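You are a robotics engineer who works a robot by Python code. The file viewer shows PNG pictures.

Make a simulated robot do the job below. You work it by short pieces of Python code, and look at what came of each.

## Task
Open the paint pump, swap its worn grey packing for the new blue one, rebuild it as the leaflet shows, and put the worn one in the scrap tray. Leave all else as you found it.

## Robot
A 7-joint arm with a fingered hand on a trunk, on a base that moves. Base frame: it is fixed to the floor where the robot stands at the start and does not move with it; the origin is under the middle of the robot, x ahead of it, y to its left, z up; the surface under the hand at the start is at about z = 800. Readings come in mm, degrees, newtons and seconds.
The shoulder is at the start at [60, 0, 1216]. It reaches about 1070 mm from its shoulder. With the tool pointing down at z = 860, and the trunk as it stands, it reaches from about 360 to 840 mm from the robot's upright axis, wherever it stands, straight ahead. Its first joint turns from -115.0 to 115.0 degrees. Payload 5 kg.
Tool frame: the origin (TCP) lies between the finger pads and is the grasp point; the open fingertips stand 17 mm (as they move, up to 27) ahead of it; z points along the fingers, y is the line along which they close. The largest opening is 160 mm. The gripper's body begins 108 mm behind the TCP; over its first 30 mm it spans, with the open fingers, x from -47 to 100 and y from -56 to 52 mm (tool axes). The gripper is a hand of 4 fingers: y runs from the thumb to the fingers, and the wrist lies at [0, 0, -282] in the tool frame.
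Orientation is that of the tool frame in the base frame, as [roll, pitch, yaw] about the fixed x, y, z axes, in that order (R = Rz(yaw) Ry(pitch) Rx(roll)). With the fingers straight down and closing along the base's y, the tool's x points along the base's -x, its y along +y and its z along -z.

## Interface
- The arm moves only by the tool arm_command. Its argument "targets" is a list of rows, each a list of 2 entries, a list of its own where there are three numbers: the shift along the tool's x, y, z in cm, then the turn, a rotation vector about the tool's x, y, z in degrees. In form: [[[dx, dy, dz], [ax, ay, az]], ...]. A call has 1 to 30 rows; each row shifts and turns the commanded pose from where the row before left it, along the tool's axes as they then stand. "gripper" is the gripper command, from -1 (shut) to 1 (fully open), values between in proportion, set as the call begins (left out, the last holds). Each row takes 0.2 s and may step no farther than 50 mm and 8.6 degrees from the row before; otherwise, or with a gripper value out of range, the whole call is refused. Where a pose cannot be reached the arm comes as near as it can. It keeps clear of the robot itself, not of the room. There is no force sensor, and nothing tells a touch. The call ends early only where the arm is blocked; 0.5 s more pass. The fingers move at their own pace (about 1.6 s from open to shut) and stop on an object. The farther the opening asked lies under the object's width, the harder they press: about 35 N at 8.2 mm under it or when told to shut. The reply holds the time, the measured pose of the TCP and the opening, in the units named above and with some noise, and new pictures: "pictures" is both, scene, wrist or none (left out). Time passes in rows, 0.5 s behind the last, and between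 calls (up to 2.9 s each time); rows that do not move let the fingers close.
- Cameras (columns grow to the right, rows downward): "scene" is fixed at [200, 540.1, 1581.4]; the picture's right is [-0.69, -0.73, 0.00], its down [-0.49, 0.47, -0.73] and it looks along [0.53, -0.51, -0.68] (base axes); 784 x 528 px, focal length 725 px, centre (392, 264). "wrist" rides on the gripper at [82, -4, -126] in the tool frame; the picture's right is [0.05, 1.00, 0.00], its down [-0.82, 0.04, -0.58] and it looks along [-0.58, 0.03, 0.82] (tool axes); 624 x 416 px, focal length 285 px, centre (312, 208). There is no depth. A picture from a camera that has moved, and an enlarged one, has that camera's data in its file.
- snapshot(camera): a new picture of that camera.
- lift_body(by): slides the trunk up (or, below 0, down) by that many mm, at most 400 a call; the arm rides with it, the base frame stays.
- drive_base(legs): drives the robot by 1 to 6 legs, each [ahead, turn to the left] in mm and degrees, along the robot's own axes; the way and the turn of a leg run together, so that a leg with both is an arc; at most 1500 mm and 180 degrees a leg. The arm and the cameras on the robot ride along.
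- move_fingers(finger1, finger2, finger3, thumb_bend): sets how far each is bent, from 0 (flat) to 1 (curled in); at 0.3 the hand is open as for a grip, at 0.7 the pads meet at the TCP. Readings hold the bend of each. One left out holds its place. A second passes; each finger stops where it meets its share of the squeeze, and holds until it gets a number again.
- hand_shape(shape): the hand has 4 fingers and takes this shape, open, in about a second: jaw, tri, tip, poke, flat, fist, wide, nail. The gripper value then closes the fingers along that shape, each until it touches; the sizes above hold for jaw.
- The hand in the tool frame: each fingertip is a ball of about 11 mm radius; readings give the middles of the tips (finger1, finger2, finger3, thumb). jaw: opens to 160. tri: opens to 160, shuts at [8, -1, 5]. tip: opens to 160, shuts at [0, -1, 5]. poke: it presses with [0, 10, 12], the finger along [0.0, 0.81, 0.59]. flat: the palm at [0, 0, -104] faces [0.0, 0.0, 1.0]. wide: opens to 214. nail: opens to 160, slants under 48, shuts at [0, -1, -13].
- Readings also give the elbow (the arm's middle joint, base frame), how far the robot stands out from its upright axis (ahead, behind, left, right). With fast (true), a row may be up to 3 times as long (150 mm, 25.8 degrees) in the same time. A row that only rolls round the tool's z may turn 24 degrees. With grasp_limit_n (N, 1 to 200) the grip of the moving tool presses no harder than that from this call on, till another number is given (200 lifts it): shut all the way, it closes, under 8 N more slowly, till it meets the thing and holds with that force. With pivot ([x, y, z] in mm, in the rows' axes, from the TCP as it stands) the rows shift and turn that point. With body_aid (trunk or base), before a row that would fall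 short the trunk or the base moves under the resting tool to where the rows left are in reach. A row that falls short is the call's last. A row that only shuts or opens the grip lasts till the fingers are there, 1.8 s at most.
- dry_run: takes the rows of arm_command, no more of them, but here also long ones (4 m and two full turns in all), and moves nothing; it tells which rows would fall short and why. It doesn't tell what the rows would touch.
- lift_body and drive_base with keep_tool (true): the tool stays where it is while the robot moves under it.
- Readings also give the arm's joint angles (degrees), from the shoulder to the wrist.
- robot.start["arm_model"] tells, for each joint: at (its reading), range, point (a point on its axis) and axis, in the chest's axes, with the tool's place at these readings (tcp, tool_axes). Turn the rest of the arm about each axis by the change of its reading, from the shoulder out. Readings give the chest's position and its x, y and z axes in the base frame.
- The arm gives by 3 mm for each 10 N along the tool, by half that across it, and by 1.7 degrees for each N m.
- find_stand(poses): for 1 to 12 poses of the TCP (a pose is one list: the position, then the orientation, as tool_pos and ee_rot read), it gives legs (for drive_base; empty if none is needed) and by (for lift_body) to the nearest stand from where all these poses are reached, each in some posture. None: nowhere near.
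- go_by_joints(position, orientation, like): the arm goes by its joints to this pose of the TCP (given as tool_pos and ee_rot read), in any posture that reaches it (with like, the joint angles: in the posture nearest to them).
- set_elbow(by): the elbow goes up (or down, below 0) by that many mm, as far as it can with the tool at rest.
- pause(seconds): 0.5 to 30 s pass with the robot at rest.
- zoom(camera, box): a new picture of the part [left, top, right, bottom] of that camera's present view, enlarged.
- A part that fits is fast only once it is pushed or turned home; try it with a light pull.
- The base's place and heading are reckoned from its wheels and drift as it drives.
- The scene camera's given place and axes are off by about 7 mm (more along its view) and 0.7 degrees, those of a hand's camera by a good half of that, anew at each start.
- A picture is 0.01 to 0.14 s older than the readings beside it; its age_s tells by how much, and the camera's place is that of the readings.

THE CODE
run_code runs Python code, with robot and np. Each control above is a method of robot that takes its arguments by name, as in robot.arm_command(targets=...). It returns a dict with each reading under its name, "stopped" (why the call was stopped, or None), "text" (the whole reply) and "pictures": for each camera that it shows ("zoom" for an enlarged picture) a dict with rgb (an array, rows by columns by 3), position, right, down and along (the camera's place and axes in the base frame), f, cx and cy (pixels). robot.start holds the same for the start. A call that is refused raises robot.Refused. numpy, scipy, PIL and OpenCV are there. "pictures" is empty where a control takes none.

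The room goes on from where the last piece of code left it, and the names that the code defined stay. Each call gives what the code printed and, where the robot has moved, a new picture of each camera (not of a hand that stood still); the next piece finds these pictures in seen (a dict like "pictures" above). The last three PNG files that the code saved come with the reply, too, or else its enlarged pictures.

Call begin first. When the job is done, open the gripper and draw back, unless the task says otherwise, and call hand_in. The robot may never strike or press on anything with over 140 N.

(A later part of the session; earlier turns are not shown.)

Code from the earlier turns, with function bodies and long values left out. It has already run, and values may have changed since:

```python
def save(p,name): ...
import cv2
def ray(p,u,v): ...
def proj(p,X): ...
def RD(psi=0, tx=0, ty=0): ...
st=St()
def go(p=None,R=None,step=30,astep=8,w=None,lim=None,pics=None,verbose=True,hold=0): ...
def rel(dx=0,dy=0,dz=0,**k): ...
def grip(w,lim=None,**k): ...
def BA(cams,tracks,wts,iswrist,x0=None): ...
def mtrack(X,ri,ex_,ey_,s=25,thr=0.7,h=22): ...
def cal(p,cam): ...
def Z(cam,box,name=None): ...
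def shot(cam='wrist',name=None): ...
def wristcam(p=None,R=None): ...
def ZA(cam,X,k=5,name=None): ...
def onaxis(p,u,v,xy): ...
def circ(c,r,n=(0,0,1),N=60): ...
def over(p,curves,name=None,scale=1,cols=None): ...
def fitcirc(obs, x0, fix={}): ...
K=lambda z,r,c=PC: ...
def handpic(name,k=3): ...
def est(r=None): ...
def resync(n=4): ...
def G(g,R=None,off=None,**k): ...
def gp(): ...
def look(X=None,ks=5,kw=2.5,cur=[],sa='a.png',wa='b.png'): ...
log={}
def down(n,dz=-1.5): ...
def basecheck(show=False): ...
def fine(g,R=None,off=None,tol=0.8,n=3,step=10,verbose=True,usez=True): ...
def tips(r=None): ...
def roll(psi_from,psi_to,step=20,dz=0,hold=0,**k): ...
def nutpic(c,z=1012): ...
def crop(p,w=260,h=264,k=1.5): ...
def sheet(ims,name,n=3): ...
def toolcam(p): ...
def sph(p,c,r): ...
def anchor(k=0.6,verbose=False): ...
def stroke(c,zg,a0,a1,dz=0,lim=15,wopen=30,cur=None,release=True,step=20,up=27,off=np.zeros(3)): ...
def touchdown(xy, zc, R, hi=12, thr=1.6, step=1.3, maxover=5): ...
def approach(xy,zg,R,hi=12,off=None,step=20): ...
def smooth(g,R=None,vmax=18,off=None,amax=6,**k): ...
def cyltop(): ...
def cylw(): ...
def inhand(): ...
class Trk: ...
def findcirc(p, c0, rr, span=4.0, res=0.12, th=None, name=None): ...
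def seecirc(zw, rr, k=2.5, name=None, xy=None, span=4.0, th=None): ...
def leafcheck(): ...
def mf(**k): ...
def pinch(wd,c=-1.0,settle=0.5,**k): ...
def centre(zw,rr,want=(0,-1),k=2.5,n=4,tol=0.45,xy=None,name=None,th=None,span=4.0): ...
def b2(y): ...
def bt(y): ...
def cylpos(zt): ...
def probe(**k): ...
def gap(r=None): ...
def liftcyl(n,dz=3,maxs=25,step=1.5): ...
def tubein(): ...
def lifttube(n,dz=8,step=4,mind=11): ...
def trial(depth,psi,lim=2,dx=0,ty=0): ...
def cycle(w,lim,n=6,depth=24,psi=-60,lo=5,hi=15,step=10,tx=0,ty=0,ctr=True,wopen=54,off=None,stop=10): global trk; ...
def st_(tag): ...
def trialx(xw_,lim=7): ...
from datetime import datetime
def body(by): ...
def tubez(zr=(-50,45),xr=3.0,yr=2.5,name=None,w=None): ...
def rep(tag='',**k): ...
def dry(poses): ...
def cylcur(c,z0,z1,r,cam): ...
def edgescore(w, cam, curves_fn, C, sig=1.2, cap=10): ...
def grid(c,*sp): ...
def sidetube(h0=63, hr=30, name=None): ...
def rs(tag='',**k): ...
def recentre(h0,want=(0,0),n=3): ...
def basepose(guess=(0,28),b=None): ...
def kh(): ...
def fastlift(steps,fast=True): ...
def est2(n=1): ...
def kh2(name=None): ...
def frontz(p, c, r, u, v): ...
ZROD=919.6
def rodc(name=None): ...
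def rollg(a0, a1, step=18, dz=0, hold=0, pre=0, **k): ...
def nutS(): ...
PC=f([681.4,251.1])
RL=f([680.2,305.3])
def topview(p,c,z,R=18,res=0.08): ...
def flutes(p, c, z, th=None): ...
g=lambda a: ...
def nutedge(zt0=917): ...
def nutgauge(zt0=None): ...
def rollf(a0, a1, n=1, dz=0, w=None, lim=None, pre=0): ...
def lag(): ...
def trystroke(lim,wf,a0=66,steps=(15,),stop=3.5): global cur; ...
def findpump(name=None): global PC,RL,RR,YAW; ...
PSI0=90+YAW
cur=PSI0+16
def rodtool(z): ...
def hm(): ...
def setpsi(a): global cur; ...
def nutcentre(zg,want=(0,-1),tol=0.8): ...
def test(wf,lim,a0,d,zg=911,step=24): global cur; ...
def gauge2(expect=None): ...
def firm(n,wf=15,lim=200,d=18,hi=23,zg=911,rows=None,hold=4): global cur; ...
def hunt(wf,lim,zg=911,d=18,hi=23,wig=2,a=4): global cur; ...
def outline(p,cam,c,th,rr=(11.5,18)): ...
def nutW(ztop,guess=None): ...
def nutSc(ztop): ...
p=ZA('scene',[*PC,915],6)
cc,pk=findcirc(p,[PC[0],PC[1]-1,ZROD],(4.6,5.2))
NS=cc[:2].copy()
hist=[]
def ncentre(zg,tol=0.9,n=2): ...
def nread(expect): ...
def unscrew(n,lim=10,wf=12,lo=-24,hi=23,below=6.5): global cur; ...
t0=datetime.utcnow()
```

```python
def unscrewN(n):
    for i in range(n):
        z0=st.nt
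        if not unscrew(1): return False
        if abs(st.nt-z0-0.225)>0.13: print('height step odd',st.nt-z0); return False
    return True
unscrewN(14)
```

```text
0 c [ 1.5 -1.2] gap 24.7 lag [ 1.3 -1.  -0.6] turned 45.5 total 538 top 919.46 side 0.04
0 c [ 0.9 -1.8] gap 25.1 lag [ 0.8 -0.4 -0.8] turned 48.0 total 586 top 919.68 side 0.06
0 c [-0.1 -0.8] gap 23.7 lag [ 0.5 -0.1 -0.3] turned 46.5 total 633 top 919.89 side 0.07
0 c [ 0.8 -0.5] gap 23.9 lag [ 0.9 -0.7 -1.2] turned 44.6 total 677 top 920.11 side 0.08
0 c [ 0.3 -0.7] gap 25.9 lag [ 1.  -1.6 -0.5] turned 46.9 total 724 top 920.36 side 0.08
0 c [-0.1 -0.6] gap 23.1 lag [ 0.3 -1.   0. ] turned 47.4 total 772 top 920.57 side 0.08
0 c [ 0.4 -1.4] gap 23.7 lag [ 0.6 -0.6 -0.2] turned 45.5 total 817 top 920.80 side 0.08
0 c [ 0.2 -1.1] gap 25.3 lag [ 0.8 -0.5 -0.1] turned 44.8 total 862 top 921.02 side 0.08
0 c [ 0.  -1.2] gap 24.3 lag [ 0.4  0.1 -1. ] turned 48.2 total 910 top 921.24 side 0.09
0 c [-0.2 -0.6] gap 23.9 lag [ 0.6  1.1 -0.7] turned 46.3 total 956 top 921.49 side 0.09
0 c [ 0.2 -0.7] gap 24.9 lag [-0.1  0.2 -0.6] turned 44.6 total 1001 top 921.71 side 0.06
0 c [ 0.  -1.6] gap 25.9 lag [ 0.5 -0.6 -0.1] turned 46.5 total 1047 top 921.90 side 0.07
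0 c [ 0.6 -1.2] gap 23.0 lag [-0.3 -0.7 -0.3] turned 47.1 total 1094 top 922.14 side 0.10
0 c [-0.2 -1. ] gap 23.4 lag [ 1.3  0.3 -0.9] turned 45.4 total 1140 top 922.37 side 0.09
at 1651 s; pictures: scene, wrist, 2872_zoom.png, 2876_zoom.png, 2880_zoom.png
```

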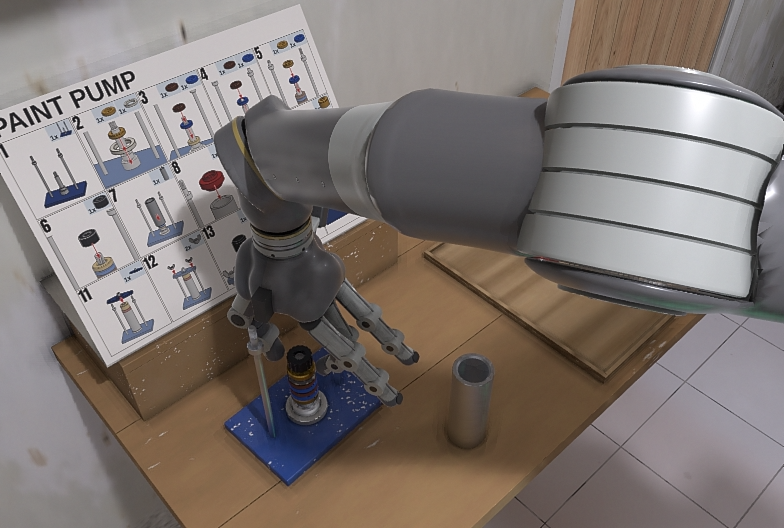

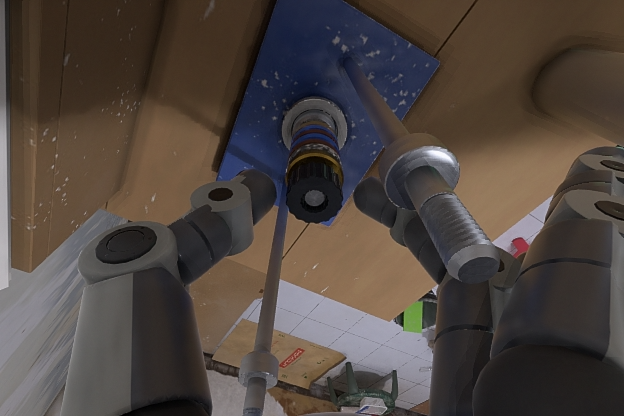

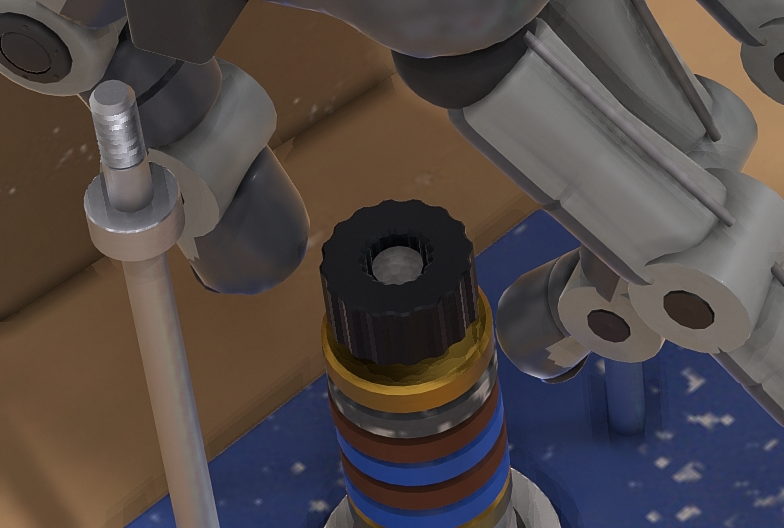

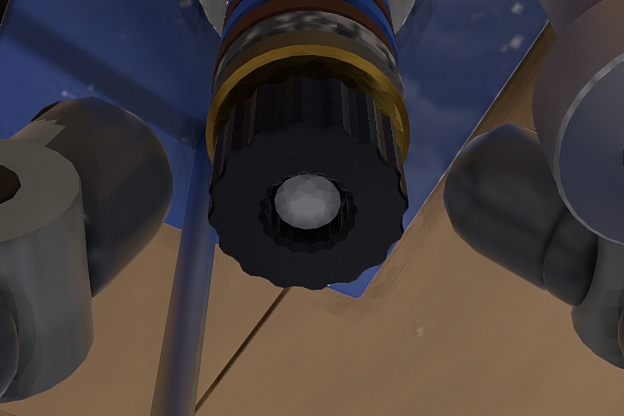

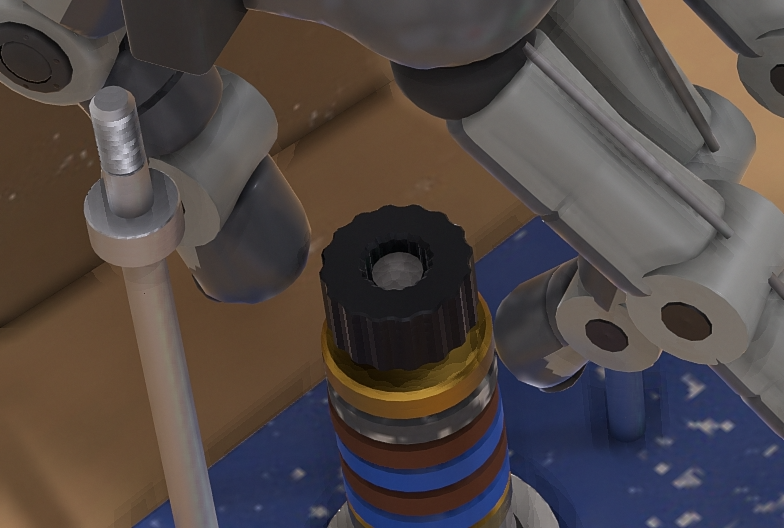

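```python
unscrewN(16)
```

```text
0 c [ 0.5 -0.9] gap 24.5 lag [ 0.1 -0.2 -0.4] turned 44.1 total 1184 top 922.59 side 0.09
0 c [ 0.1 -1. ] gap 24.6 lag [ 0.6  0.8 -0.6] turned 48.1 total 1232 top 922.82 side 0.07
0 c [ 0.1 -0.7] gap 23.3 lag [ 0.4 -0.7 -0.1] turned 46.6 total 1279 top 923.04 side 0.07
0 c [ 0.1 -1. ] gap 25.1 lag [-0.6 -0.3 -0.5] turned 44.0 total 1323 top 923.25 side 0.09
0 c [-0.7 -1.7] gap 24.7 lag [ 0.9  0.5 -0.1] turned 46.1 total 1369 top 923.47 side 0.07
0 c [ 0.2 -1.6] gap 23.8 lag [ 1.  -1.5  0.4] turned 47.7 total 1416 top 923.71 side 0.08
0 c [-0.7 -1.6] gap 22.9 lag [ 0.9 -0.6 -0.6] turned 45.7 total 1462 top 923.77 side -0.33
height step odd 0.05200072743218698
at 1683 s; pictures: scene, wrist, 2938_zoom.png, 2942_zoom.png, 2946_zoom.png
```

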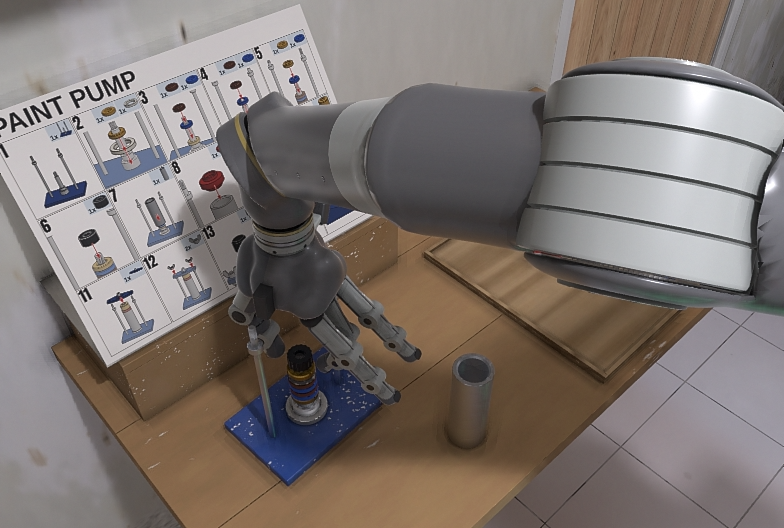

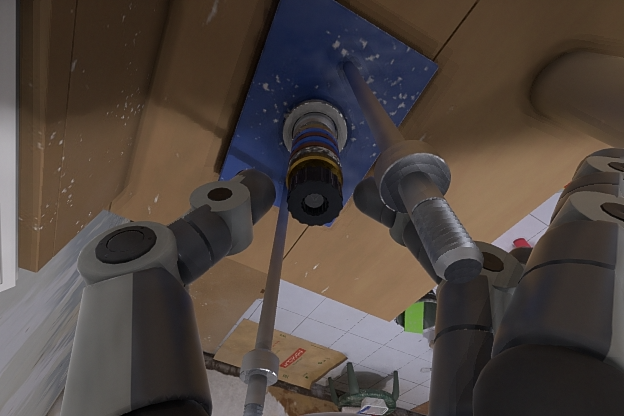

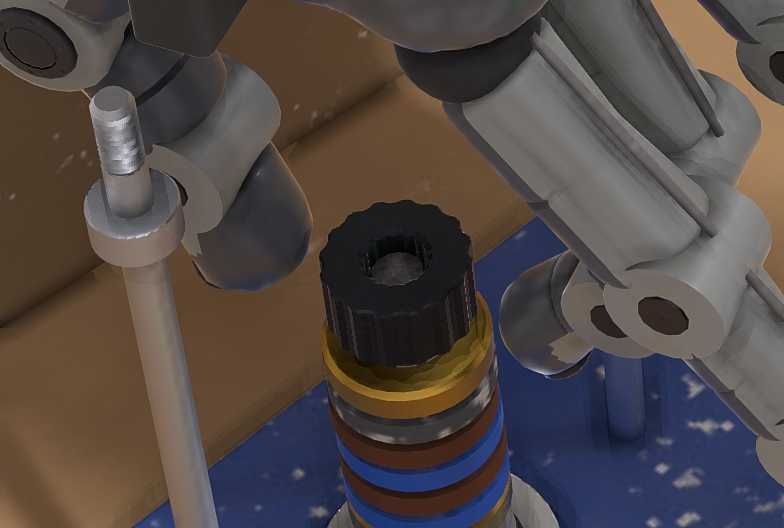

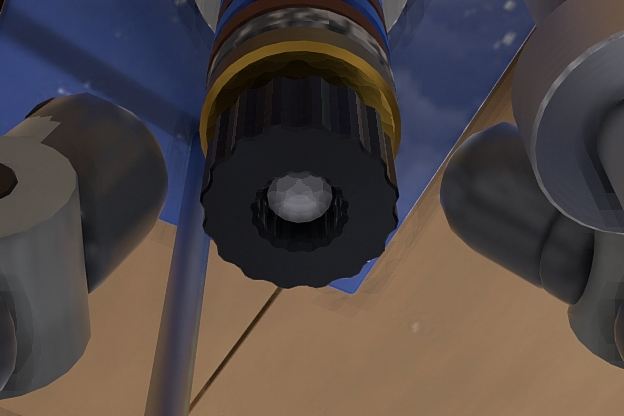

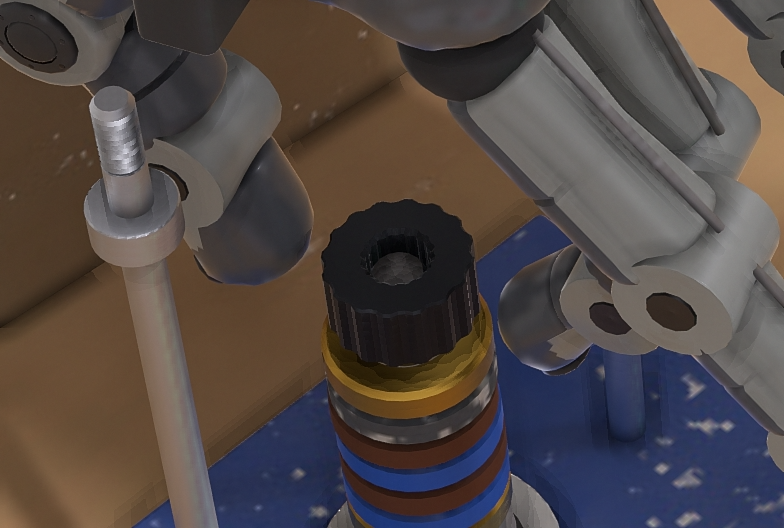

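```python
unscrew(1); log['nut_free']=(st.turn,st.nt)
setpsi(PSI0+16); c=ncentre(st.nt-7,tol=0.6,n=3); print(c,est2())
grip(12,lim=7,hold=3,verbose=False); print(gap())
body(6); print(lag(),gap()); l=lag()[0][2]
if l>-2.5:
    body(24); print(lag(),gap())
else:
    body(-6); grip(42)
b=ZA('scene',[*PC,925],5,'b.png'); w=ZA('wrist',gp(),3,'a.png')
```

```text
0 c [ 0.3 -2.1] gap 23.3 lag [ 0.5 -0.3  1. ] turned 44.0 total 1506 top 924.18 side 0.30
[ 1.2  -0.27 -2.84] [675.42 246.33 916.77]
25.7
(array([-0.1,  0.8, -0.9]), np.float64(0.1)) 25.7
(array([-0.9,  1.5,  0.1]), np.float64(0.1)) 25.7
at 1694 s; pictures: scene, wrist, b.png, a.png
```

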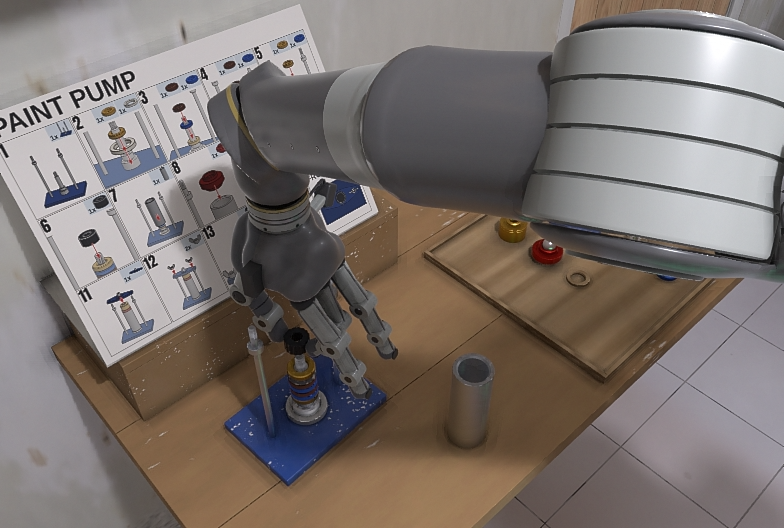

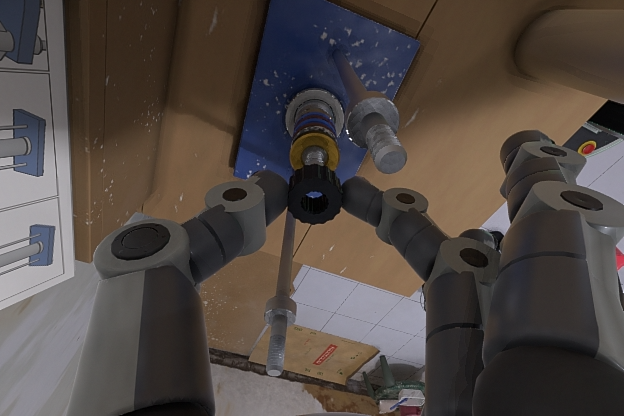

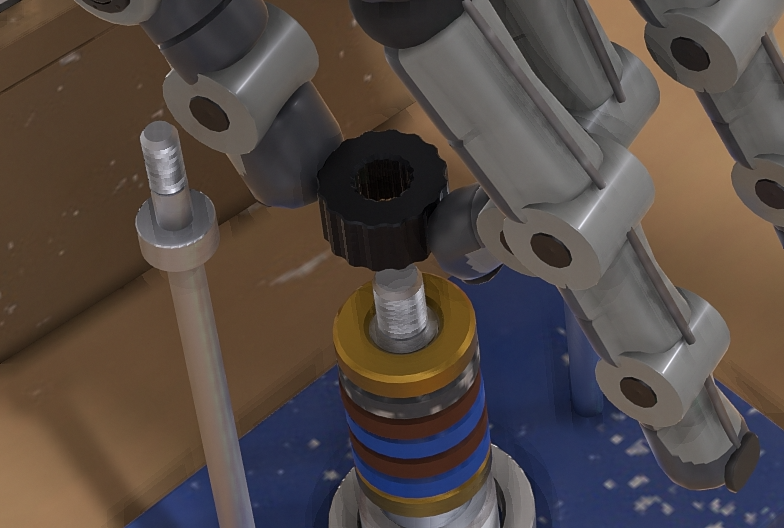

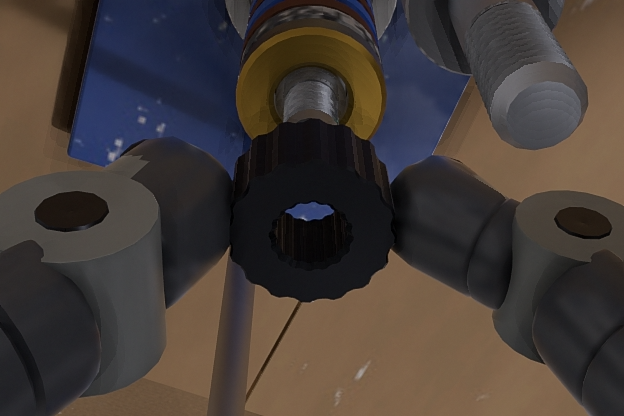

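```python
log['nut_inhand']=ZA('wrist',gp(),3); print(st.r['trunk travel left (down, up)'])
anchor(0.6); RN=RD(100)
rel(dz=1050-gp()[2],step=25,verbose=False)
smooth([670,40,1050],RN,vmax=30); anchor(0.6)
smooth([670,40,840],RN,vmax=30); print(gap())
g=touchdown([670,40],813.8,RN)
w=ZA('wrist',gp(),3,'a.png'); b=ZA('scene',[670,40,810],6,'b.png')
```

```text
[-915.0, 75.0]
t1698 pos [668.2, 37.7, 1053.4] err [-0.82 -2.13 -1.8 ] rerr [ 0.31 -0.05  0.4 ] w 26.9 tips [0.0, 23.0, 5.8] [0.2, -25.7, 4.1] 
t1701 pos [671.0, 41.6, 845.1] err [ 1.98  1.77 -0.1 ] rerr [ 0.18  0.13 -0.2 ] w 26.9 tips [0.0, 23.0, 5.8] [0.2, -25.7, 4.1] 
25.7
touchdown [(np.float64(816.4), np.float64(0.8)), (np.float64(815.1), np.float64(-0.2)), (np.float64(813.8), np.float64(-0.1)), (np.float64(812.5), np.float64(0.7)), (np.float64(811.2), np.float64(1.9))]
at 1705 s; pictures: scene, wrist, a.png, b.png
```

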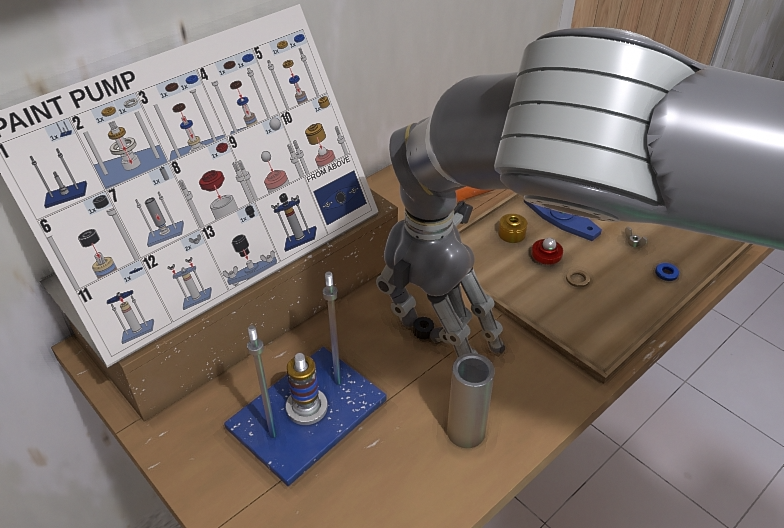

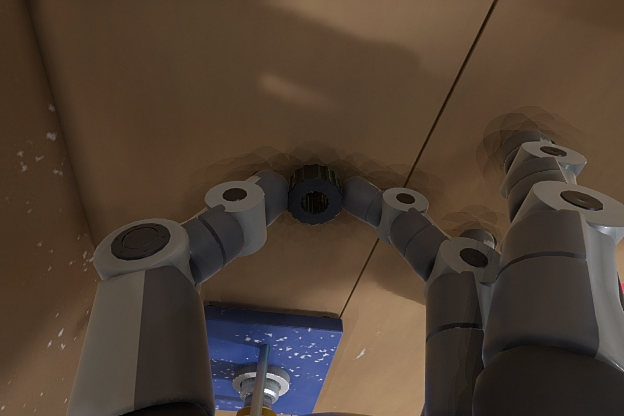

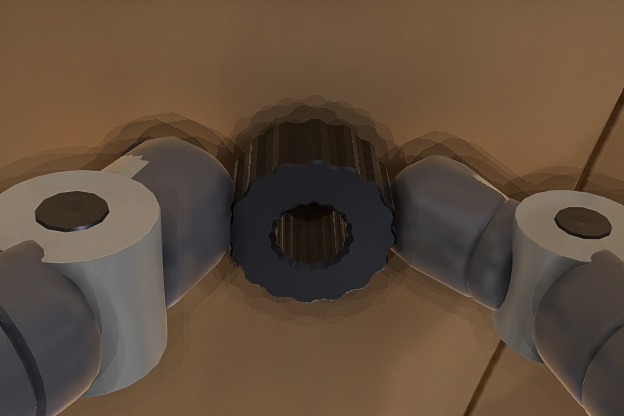

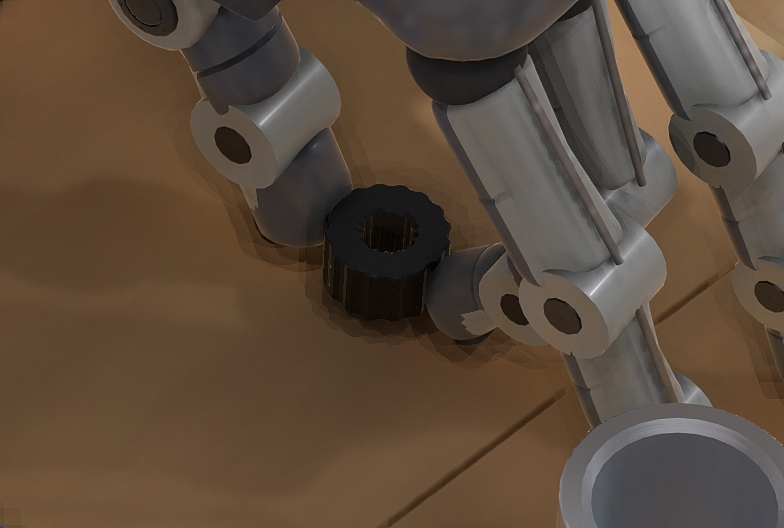

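```python
rel(dz=1.8,verbose=False); grip(40,hold=2,verbose=False); w=ZA('wrist',gp(),3,'a.png')
log['nut_park']=est2()
rel(dz=60,step=15,verbose=False); b=ZA('scene',[670,40,810],6,'b.png')
rel(dz=1050-gp()[2],step=30,verbose=False); anchor(0.6)
cur=PSI0+14
G([PC[0]+1,PC[1],1050],RD(cur),verbose=False); anchor(0.6)
grip(44,verbose=False)
G([PC[0]+1,PC[1],945],RD(cur),hold=1,verbose=False); anchor(0.5)
c=centre(ZROD,(4.6,5.2),k=5,tol=0.7,n=3); w=ZA('wrist',[*PC,900],4,'c.png'); print(st.r['joint angles'],st.r['trunk travel left (down, up)'])
```

```text
centre [ 2.04 -1.7  28.8 ] [(4.96, 3.46)]
centre [-1.04 -0.66 28.66] [(4.84, 3.46)]
centre [-0.71 -0.57 28.75] [(4.84, 3.46)]
[-52.4, 74.1, -55.2, 75.1, 42.4, 73.5, 130.1] [-920.0, 70.0]
at 1715 s; pictures: scene, wrist, a.png, b.png, c.png
```

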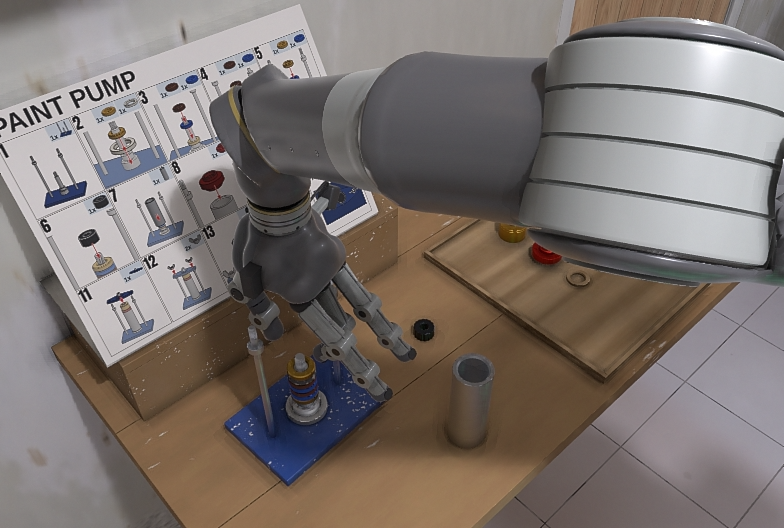

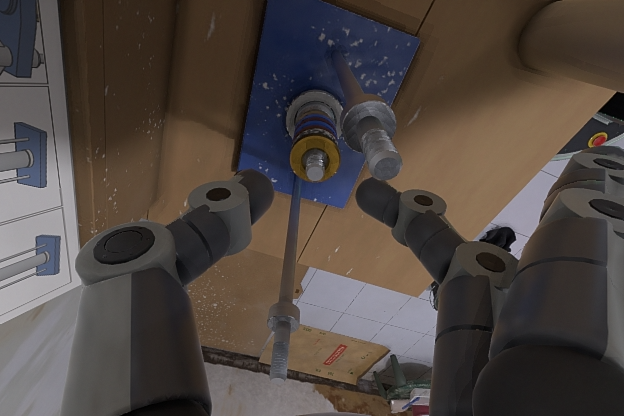

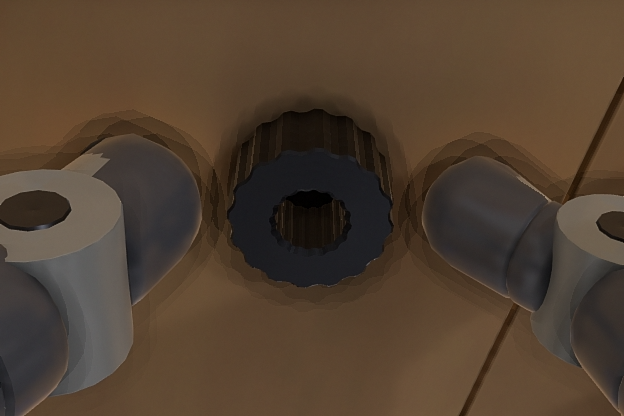

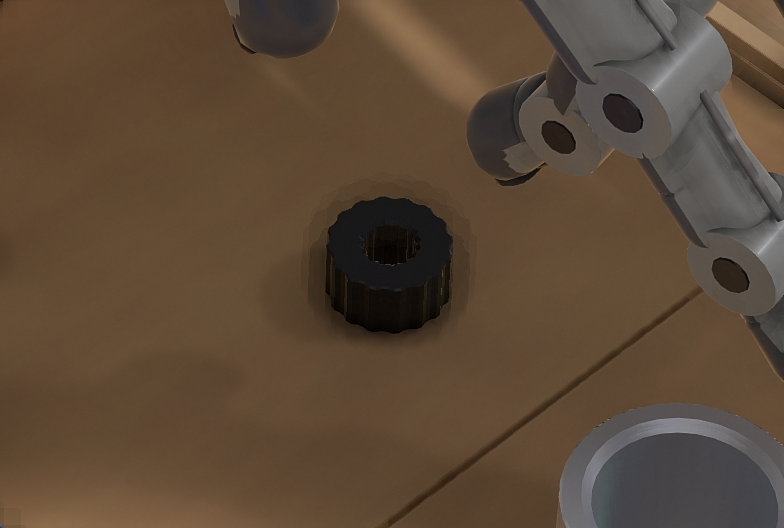

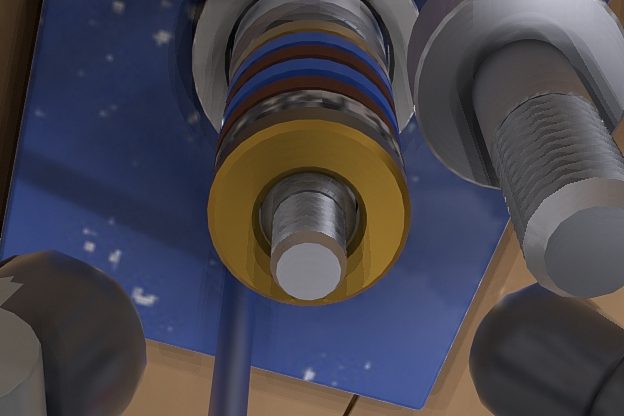

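```python
body(-(est2()[2]-912)); anchor(0.4); c=centre(ZROD,(4.6,5.2),k=5,tol=0.6,n=4)
rollg(cur,PSI0+8,verbose=False); cur=PSI0+8
def sink(zg,step=4):
    z=est2()[2]
    while z-zg>0.4:
        d=min(step,z-zg); body(-d); z2=est2()[2]; l=lag()[0]; print('G z %.1f'%z2,l,end='; ')
        if l[2]>2.6 or np.abs(l[:2]).max()>3.5: print('HELD'); return False
        z=z-d if abs(z-d-z2)<1.5 else z2
    print(); return True
sink(900)
c,pk,q,Q=seecirc(902,(14.3,16.8),3,name='a.png',span=3); print(c,pk)
b=ZA('scene',[*PC,950],3,'b.png')
```

```text
centre [-0.19 -0.96 -2.72] [(4.84, 3.35)]
G z 908.3 [ 1.7 -0.1  0.6]; G z 904.2 [ 1.6  0.1 -0.5]; G z 899.7 [ 0.8 -0.4 -1. ]; G z 900.4 [ 0.5 -0.7  0.6]; 
[ 0.41 -0.16  3.56] [(14.9, 0.96), (16.58, 1.9)]
at 1720 s; pictures: scene, wrist, a.png, b.png
```

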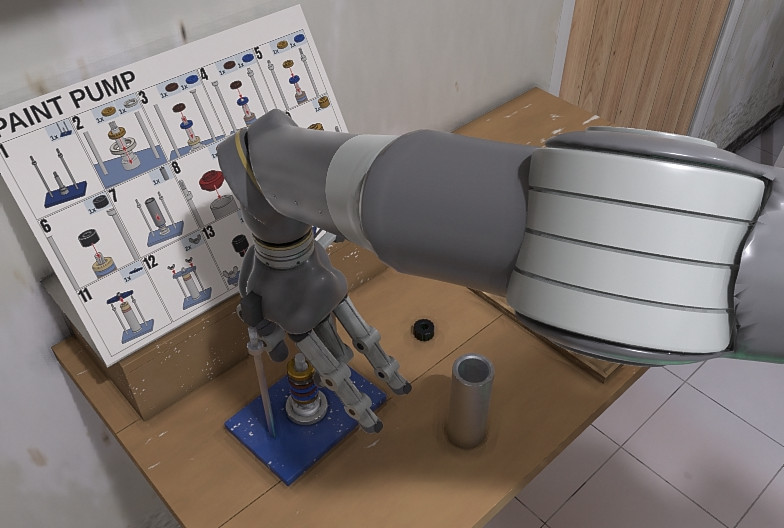

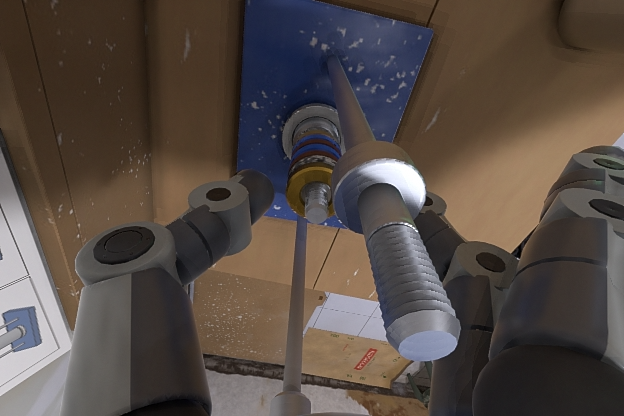

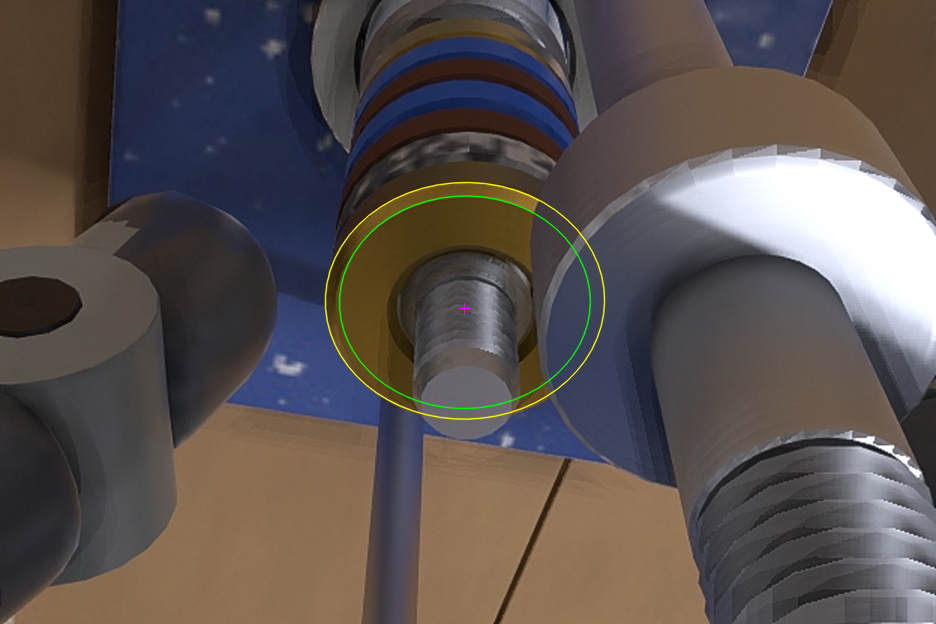

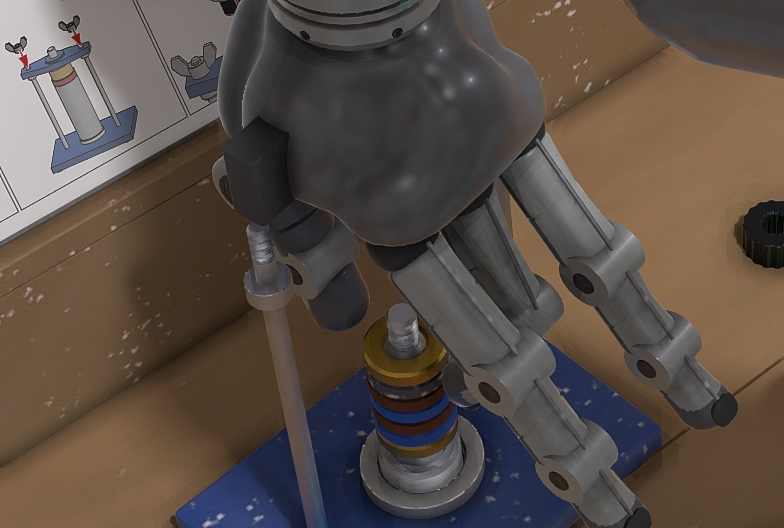

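```python
grip(20,lim=4,hold=5,verbose=False); print(gap(),lag()); w0=ZA('wrist',gp(),3)
body(8); print(gap(),lag()); b0=ZA('scene',[*PC,905],6)
body(27); print(gap(),lag()); w1=ZA('wrist',gp(),3,'a.png'); b1=ZA('scene',[*PC,910],6)
sheet([b0['rgb'],b1['rgb']],'b.png',n=2)
```

```text
28.1 (array([1.3, 0.5, 0. ]), np.float64(-0.1))
28.1 (array([ 2. , -0.1, -0.5]), np.float64(-0.1))
28.1 (array([ 1.5, -2. , -0.3]), np.float64(-0.1))
at 1723 s; pictures: scene, wrist, a.png, b.png
```

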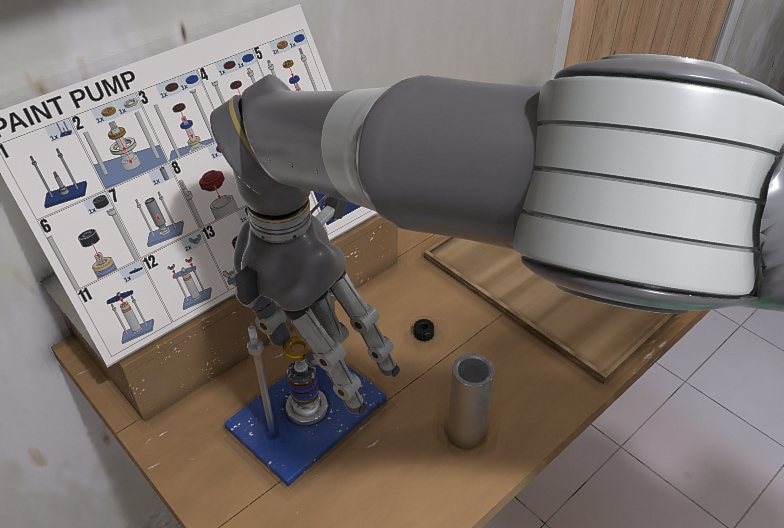

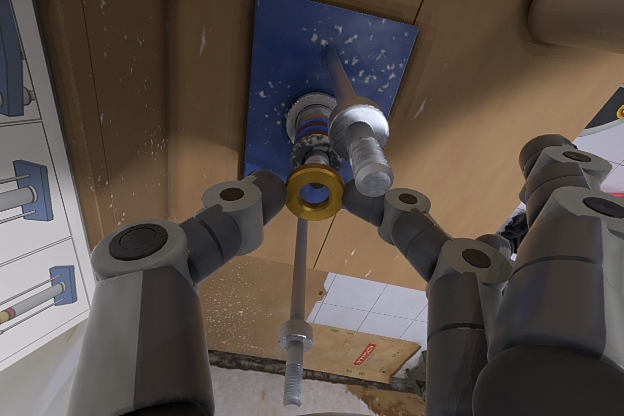

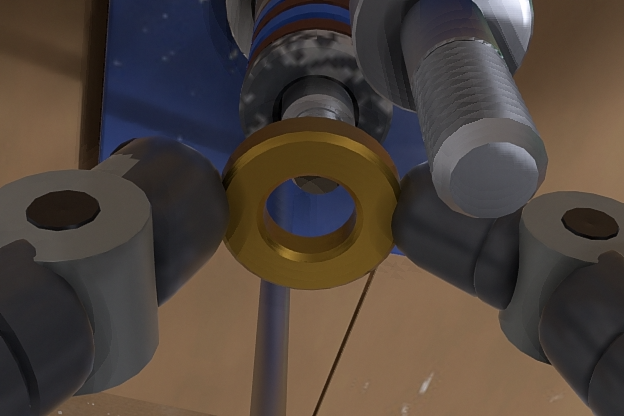

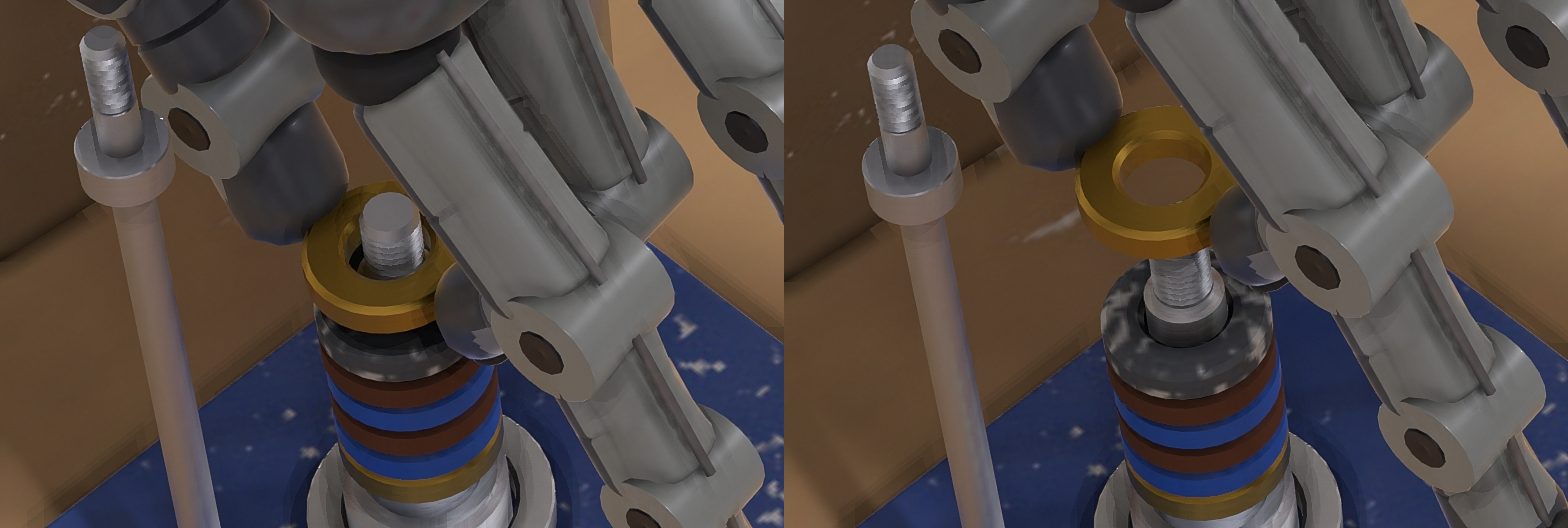

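```python
log['brass_inhand']=w1; NP=log['nut_park'][:2].copy(); print(NP)
anchor(0.6); rel(dz=1050-gp()[2],step=20,verbose=False)
smooth([*NP,1050],RN,vmax=30); anchor(0.6)
smooth([*NP,860],RN,vmax=30); anchor(0.6); G([*NP,850],RN,hold=1,verbose=False); anchor(0.5)
w=ZA('wrist',[*NP,830],3); q,Q=est(); wt=toolcam(w)
cn=Q.T@(np.array([*NP,816.4])-q)
over(wt,[circ(cn,14.7),circ([0,-1,3.3],16.5)],'a.png',1.5); print(est2(),gap())
```

```text
[671.55  40.87]
t1728 pos [671.2, 41.8, 1056.3] err [0.63 1.11 1.1 ] rerr [-0.07  0.39 -0.2 ] w 29.2 tips [0.4, 24.5, 5.7] [0.3, -26.6, 4.0] 
t1730 pos [671.1, 40.1, 865.8] err [ 0.53 -0.59  0.6 ] rerr [-0.18 -0.13 -0.1 ] w 29.2 tips [0.4, 24.5, 5.7] [0.3, -26.6, 4.0] 
[673.03  41.25 849.23] 28.1
at 1731 s; pictures: scene, wrist, a.png
```

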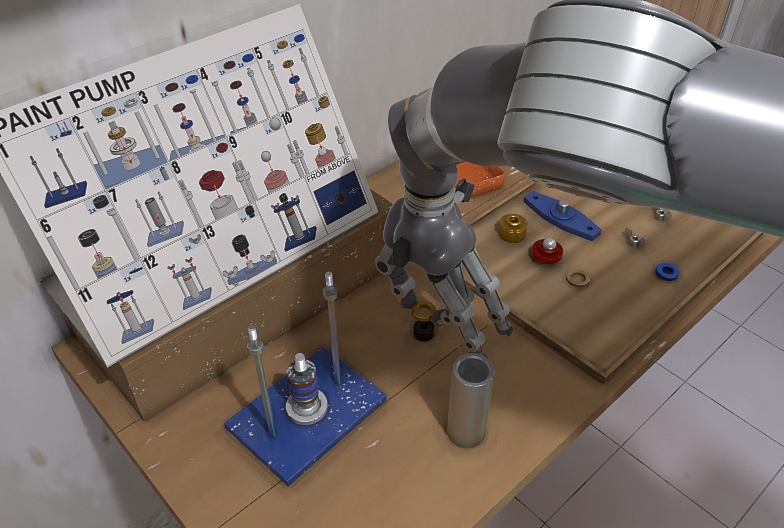

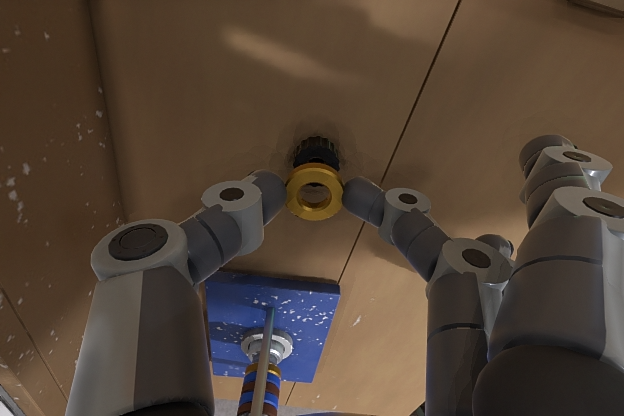

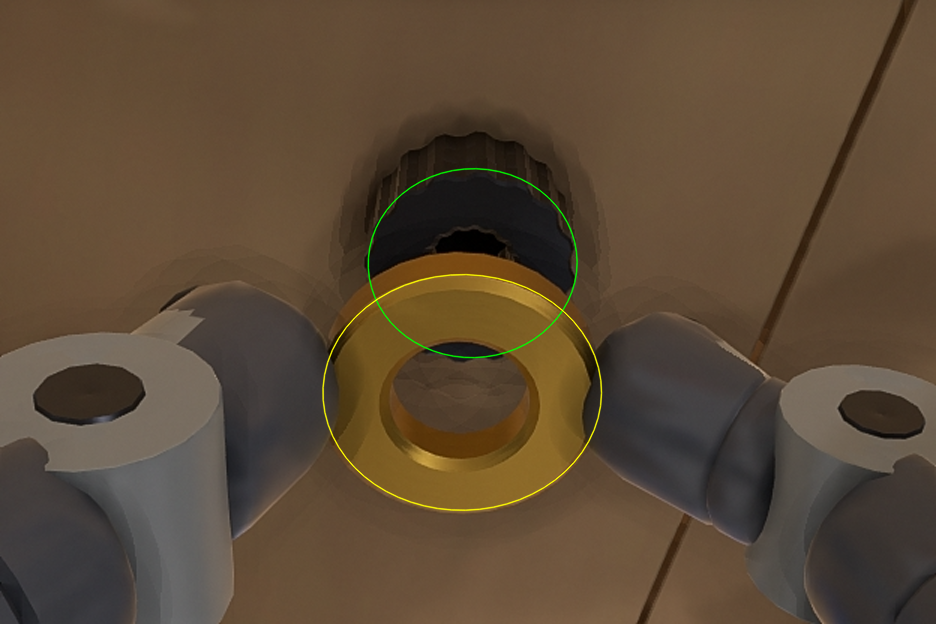

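```python
G([NP[0]-0.5,NP[1],832],RN,step=9,hold=1,verbose=False); anchor(0.5); print(est2())
body(-(est2()[2]-822.3)); print(est2(),lag()); log['brass_park']=est2()
grip(44,hold=2,verbose=False); body(40); b=ZA('scene',[*NP,815],6,'b.png')
anchor(0.6); rel(dz=1050-gp()[2],step=30,verbose=False); anchor(0.6)
cur=PSI0+14
G([PC[0]+1,PC[1],1050],RD(cur),verbose=False); anchor(0.6)
G([PC[0]+1,PC[1],935],RD(cur),hold=1,verbose=False); anchor(0.5)
c=centre(ZROD,(4.6,5.2),k=5,tol=0.7,n=3)
body(-(est2()[2]-906)); anchor(0.4); c=centre(ZROD,(4.6,5.2),k=5,tol=0.6,n=4)
a=ZA('scene',[*RL,1015],6,'a.png'); print(est2())
```

```text
[670.07  40.23 833.03]
[670.6   39.72 821.12] (array([ 0.8, -0.4, -1. ]), np.float64(-0.1))
centre [-2.81 -1.12 21.97] [(4.96, 3.46)]
centre [ 0.2  -0.66 22.14] [(4.96, 3.46)]
centre [ 0.29 -1.08 -8.55] [(4.84, 3.25)]
[674.8  247.72 905.85]
at 1742 s; pictures: scene, wrist, b.png, a.png
```

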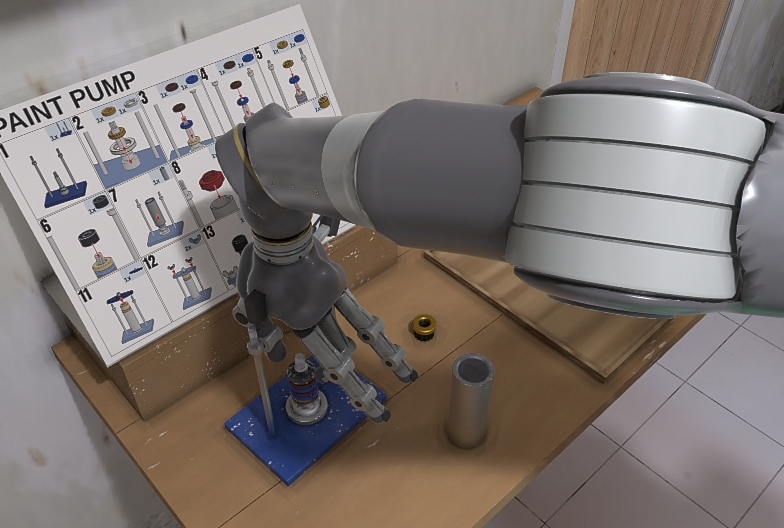

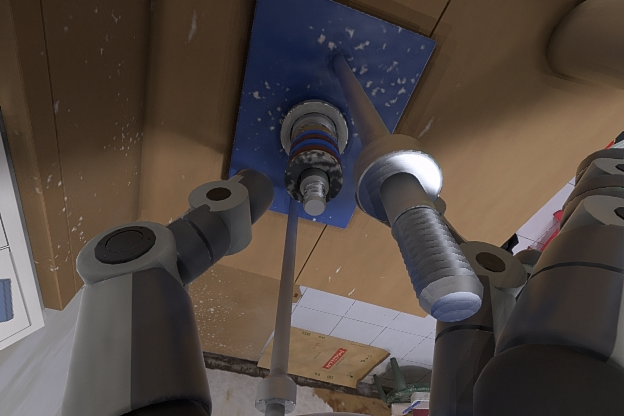

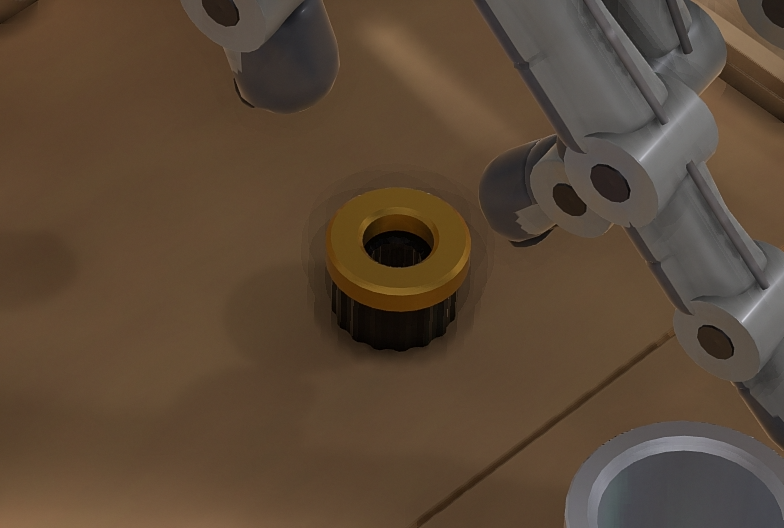

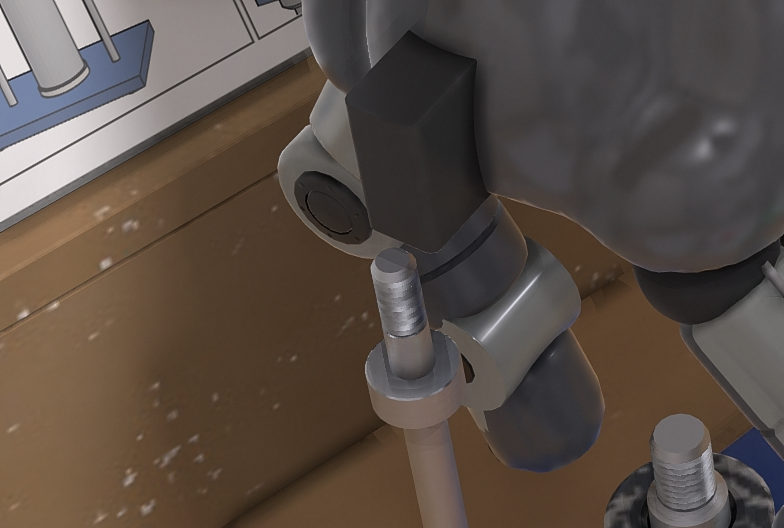

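```python
rollg(cur,PSI0-9,verbose=False); cur=PSI0-9
c,pk,q,Q=seecirc(ZROD,(4.6,5.2),5); print(c,pk)
if np.abs(c[:2]-[0,-1]).max()>0.9 and pk[0][1]>2.5:
    go(st.p+st.R@np.array([*(0.75*(c[:2]-[0,-1])),0]),hold=1,verbose=False); c,pk,q,Q=seecirc(ZROD,(4.6,5.2),5); print(c,pk)
a0=ZA('scene',[*RL,1015],6)
ok=sink(893,step=3.3)
a1=ZA('scene',[*RL,1015],6); sheet([a0['rgb'],a1['rgb']],'b.png',n=2)
c,pk,q,Q=seecirc(894.7,(14.3,16.8),3,name='a.png',span=3); print(c,pk)
```

```text
[ 1.64 -1.43 -9.79] [(4.84, 2.15)]
G z 901.5 [ 0.9  0.4 -0.3]; G z 899.6 [ 1.  -0.7  0.7]; G z 895.1 [-0.5  0.7 -0.3]; G z 892.7 [0.2 1.8 1. ]; 
[3.84 0.32 3.19] [(14.42, 0.82), (14.78, 0.77), (15.62, 0.59), (16.1, 0.47)]
at 1745 s; pictures: scene, wrist, b.png, a.png
```

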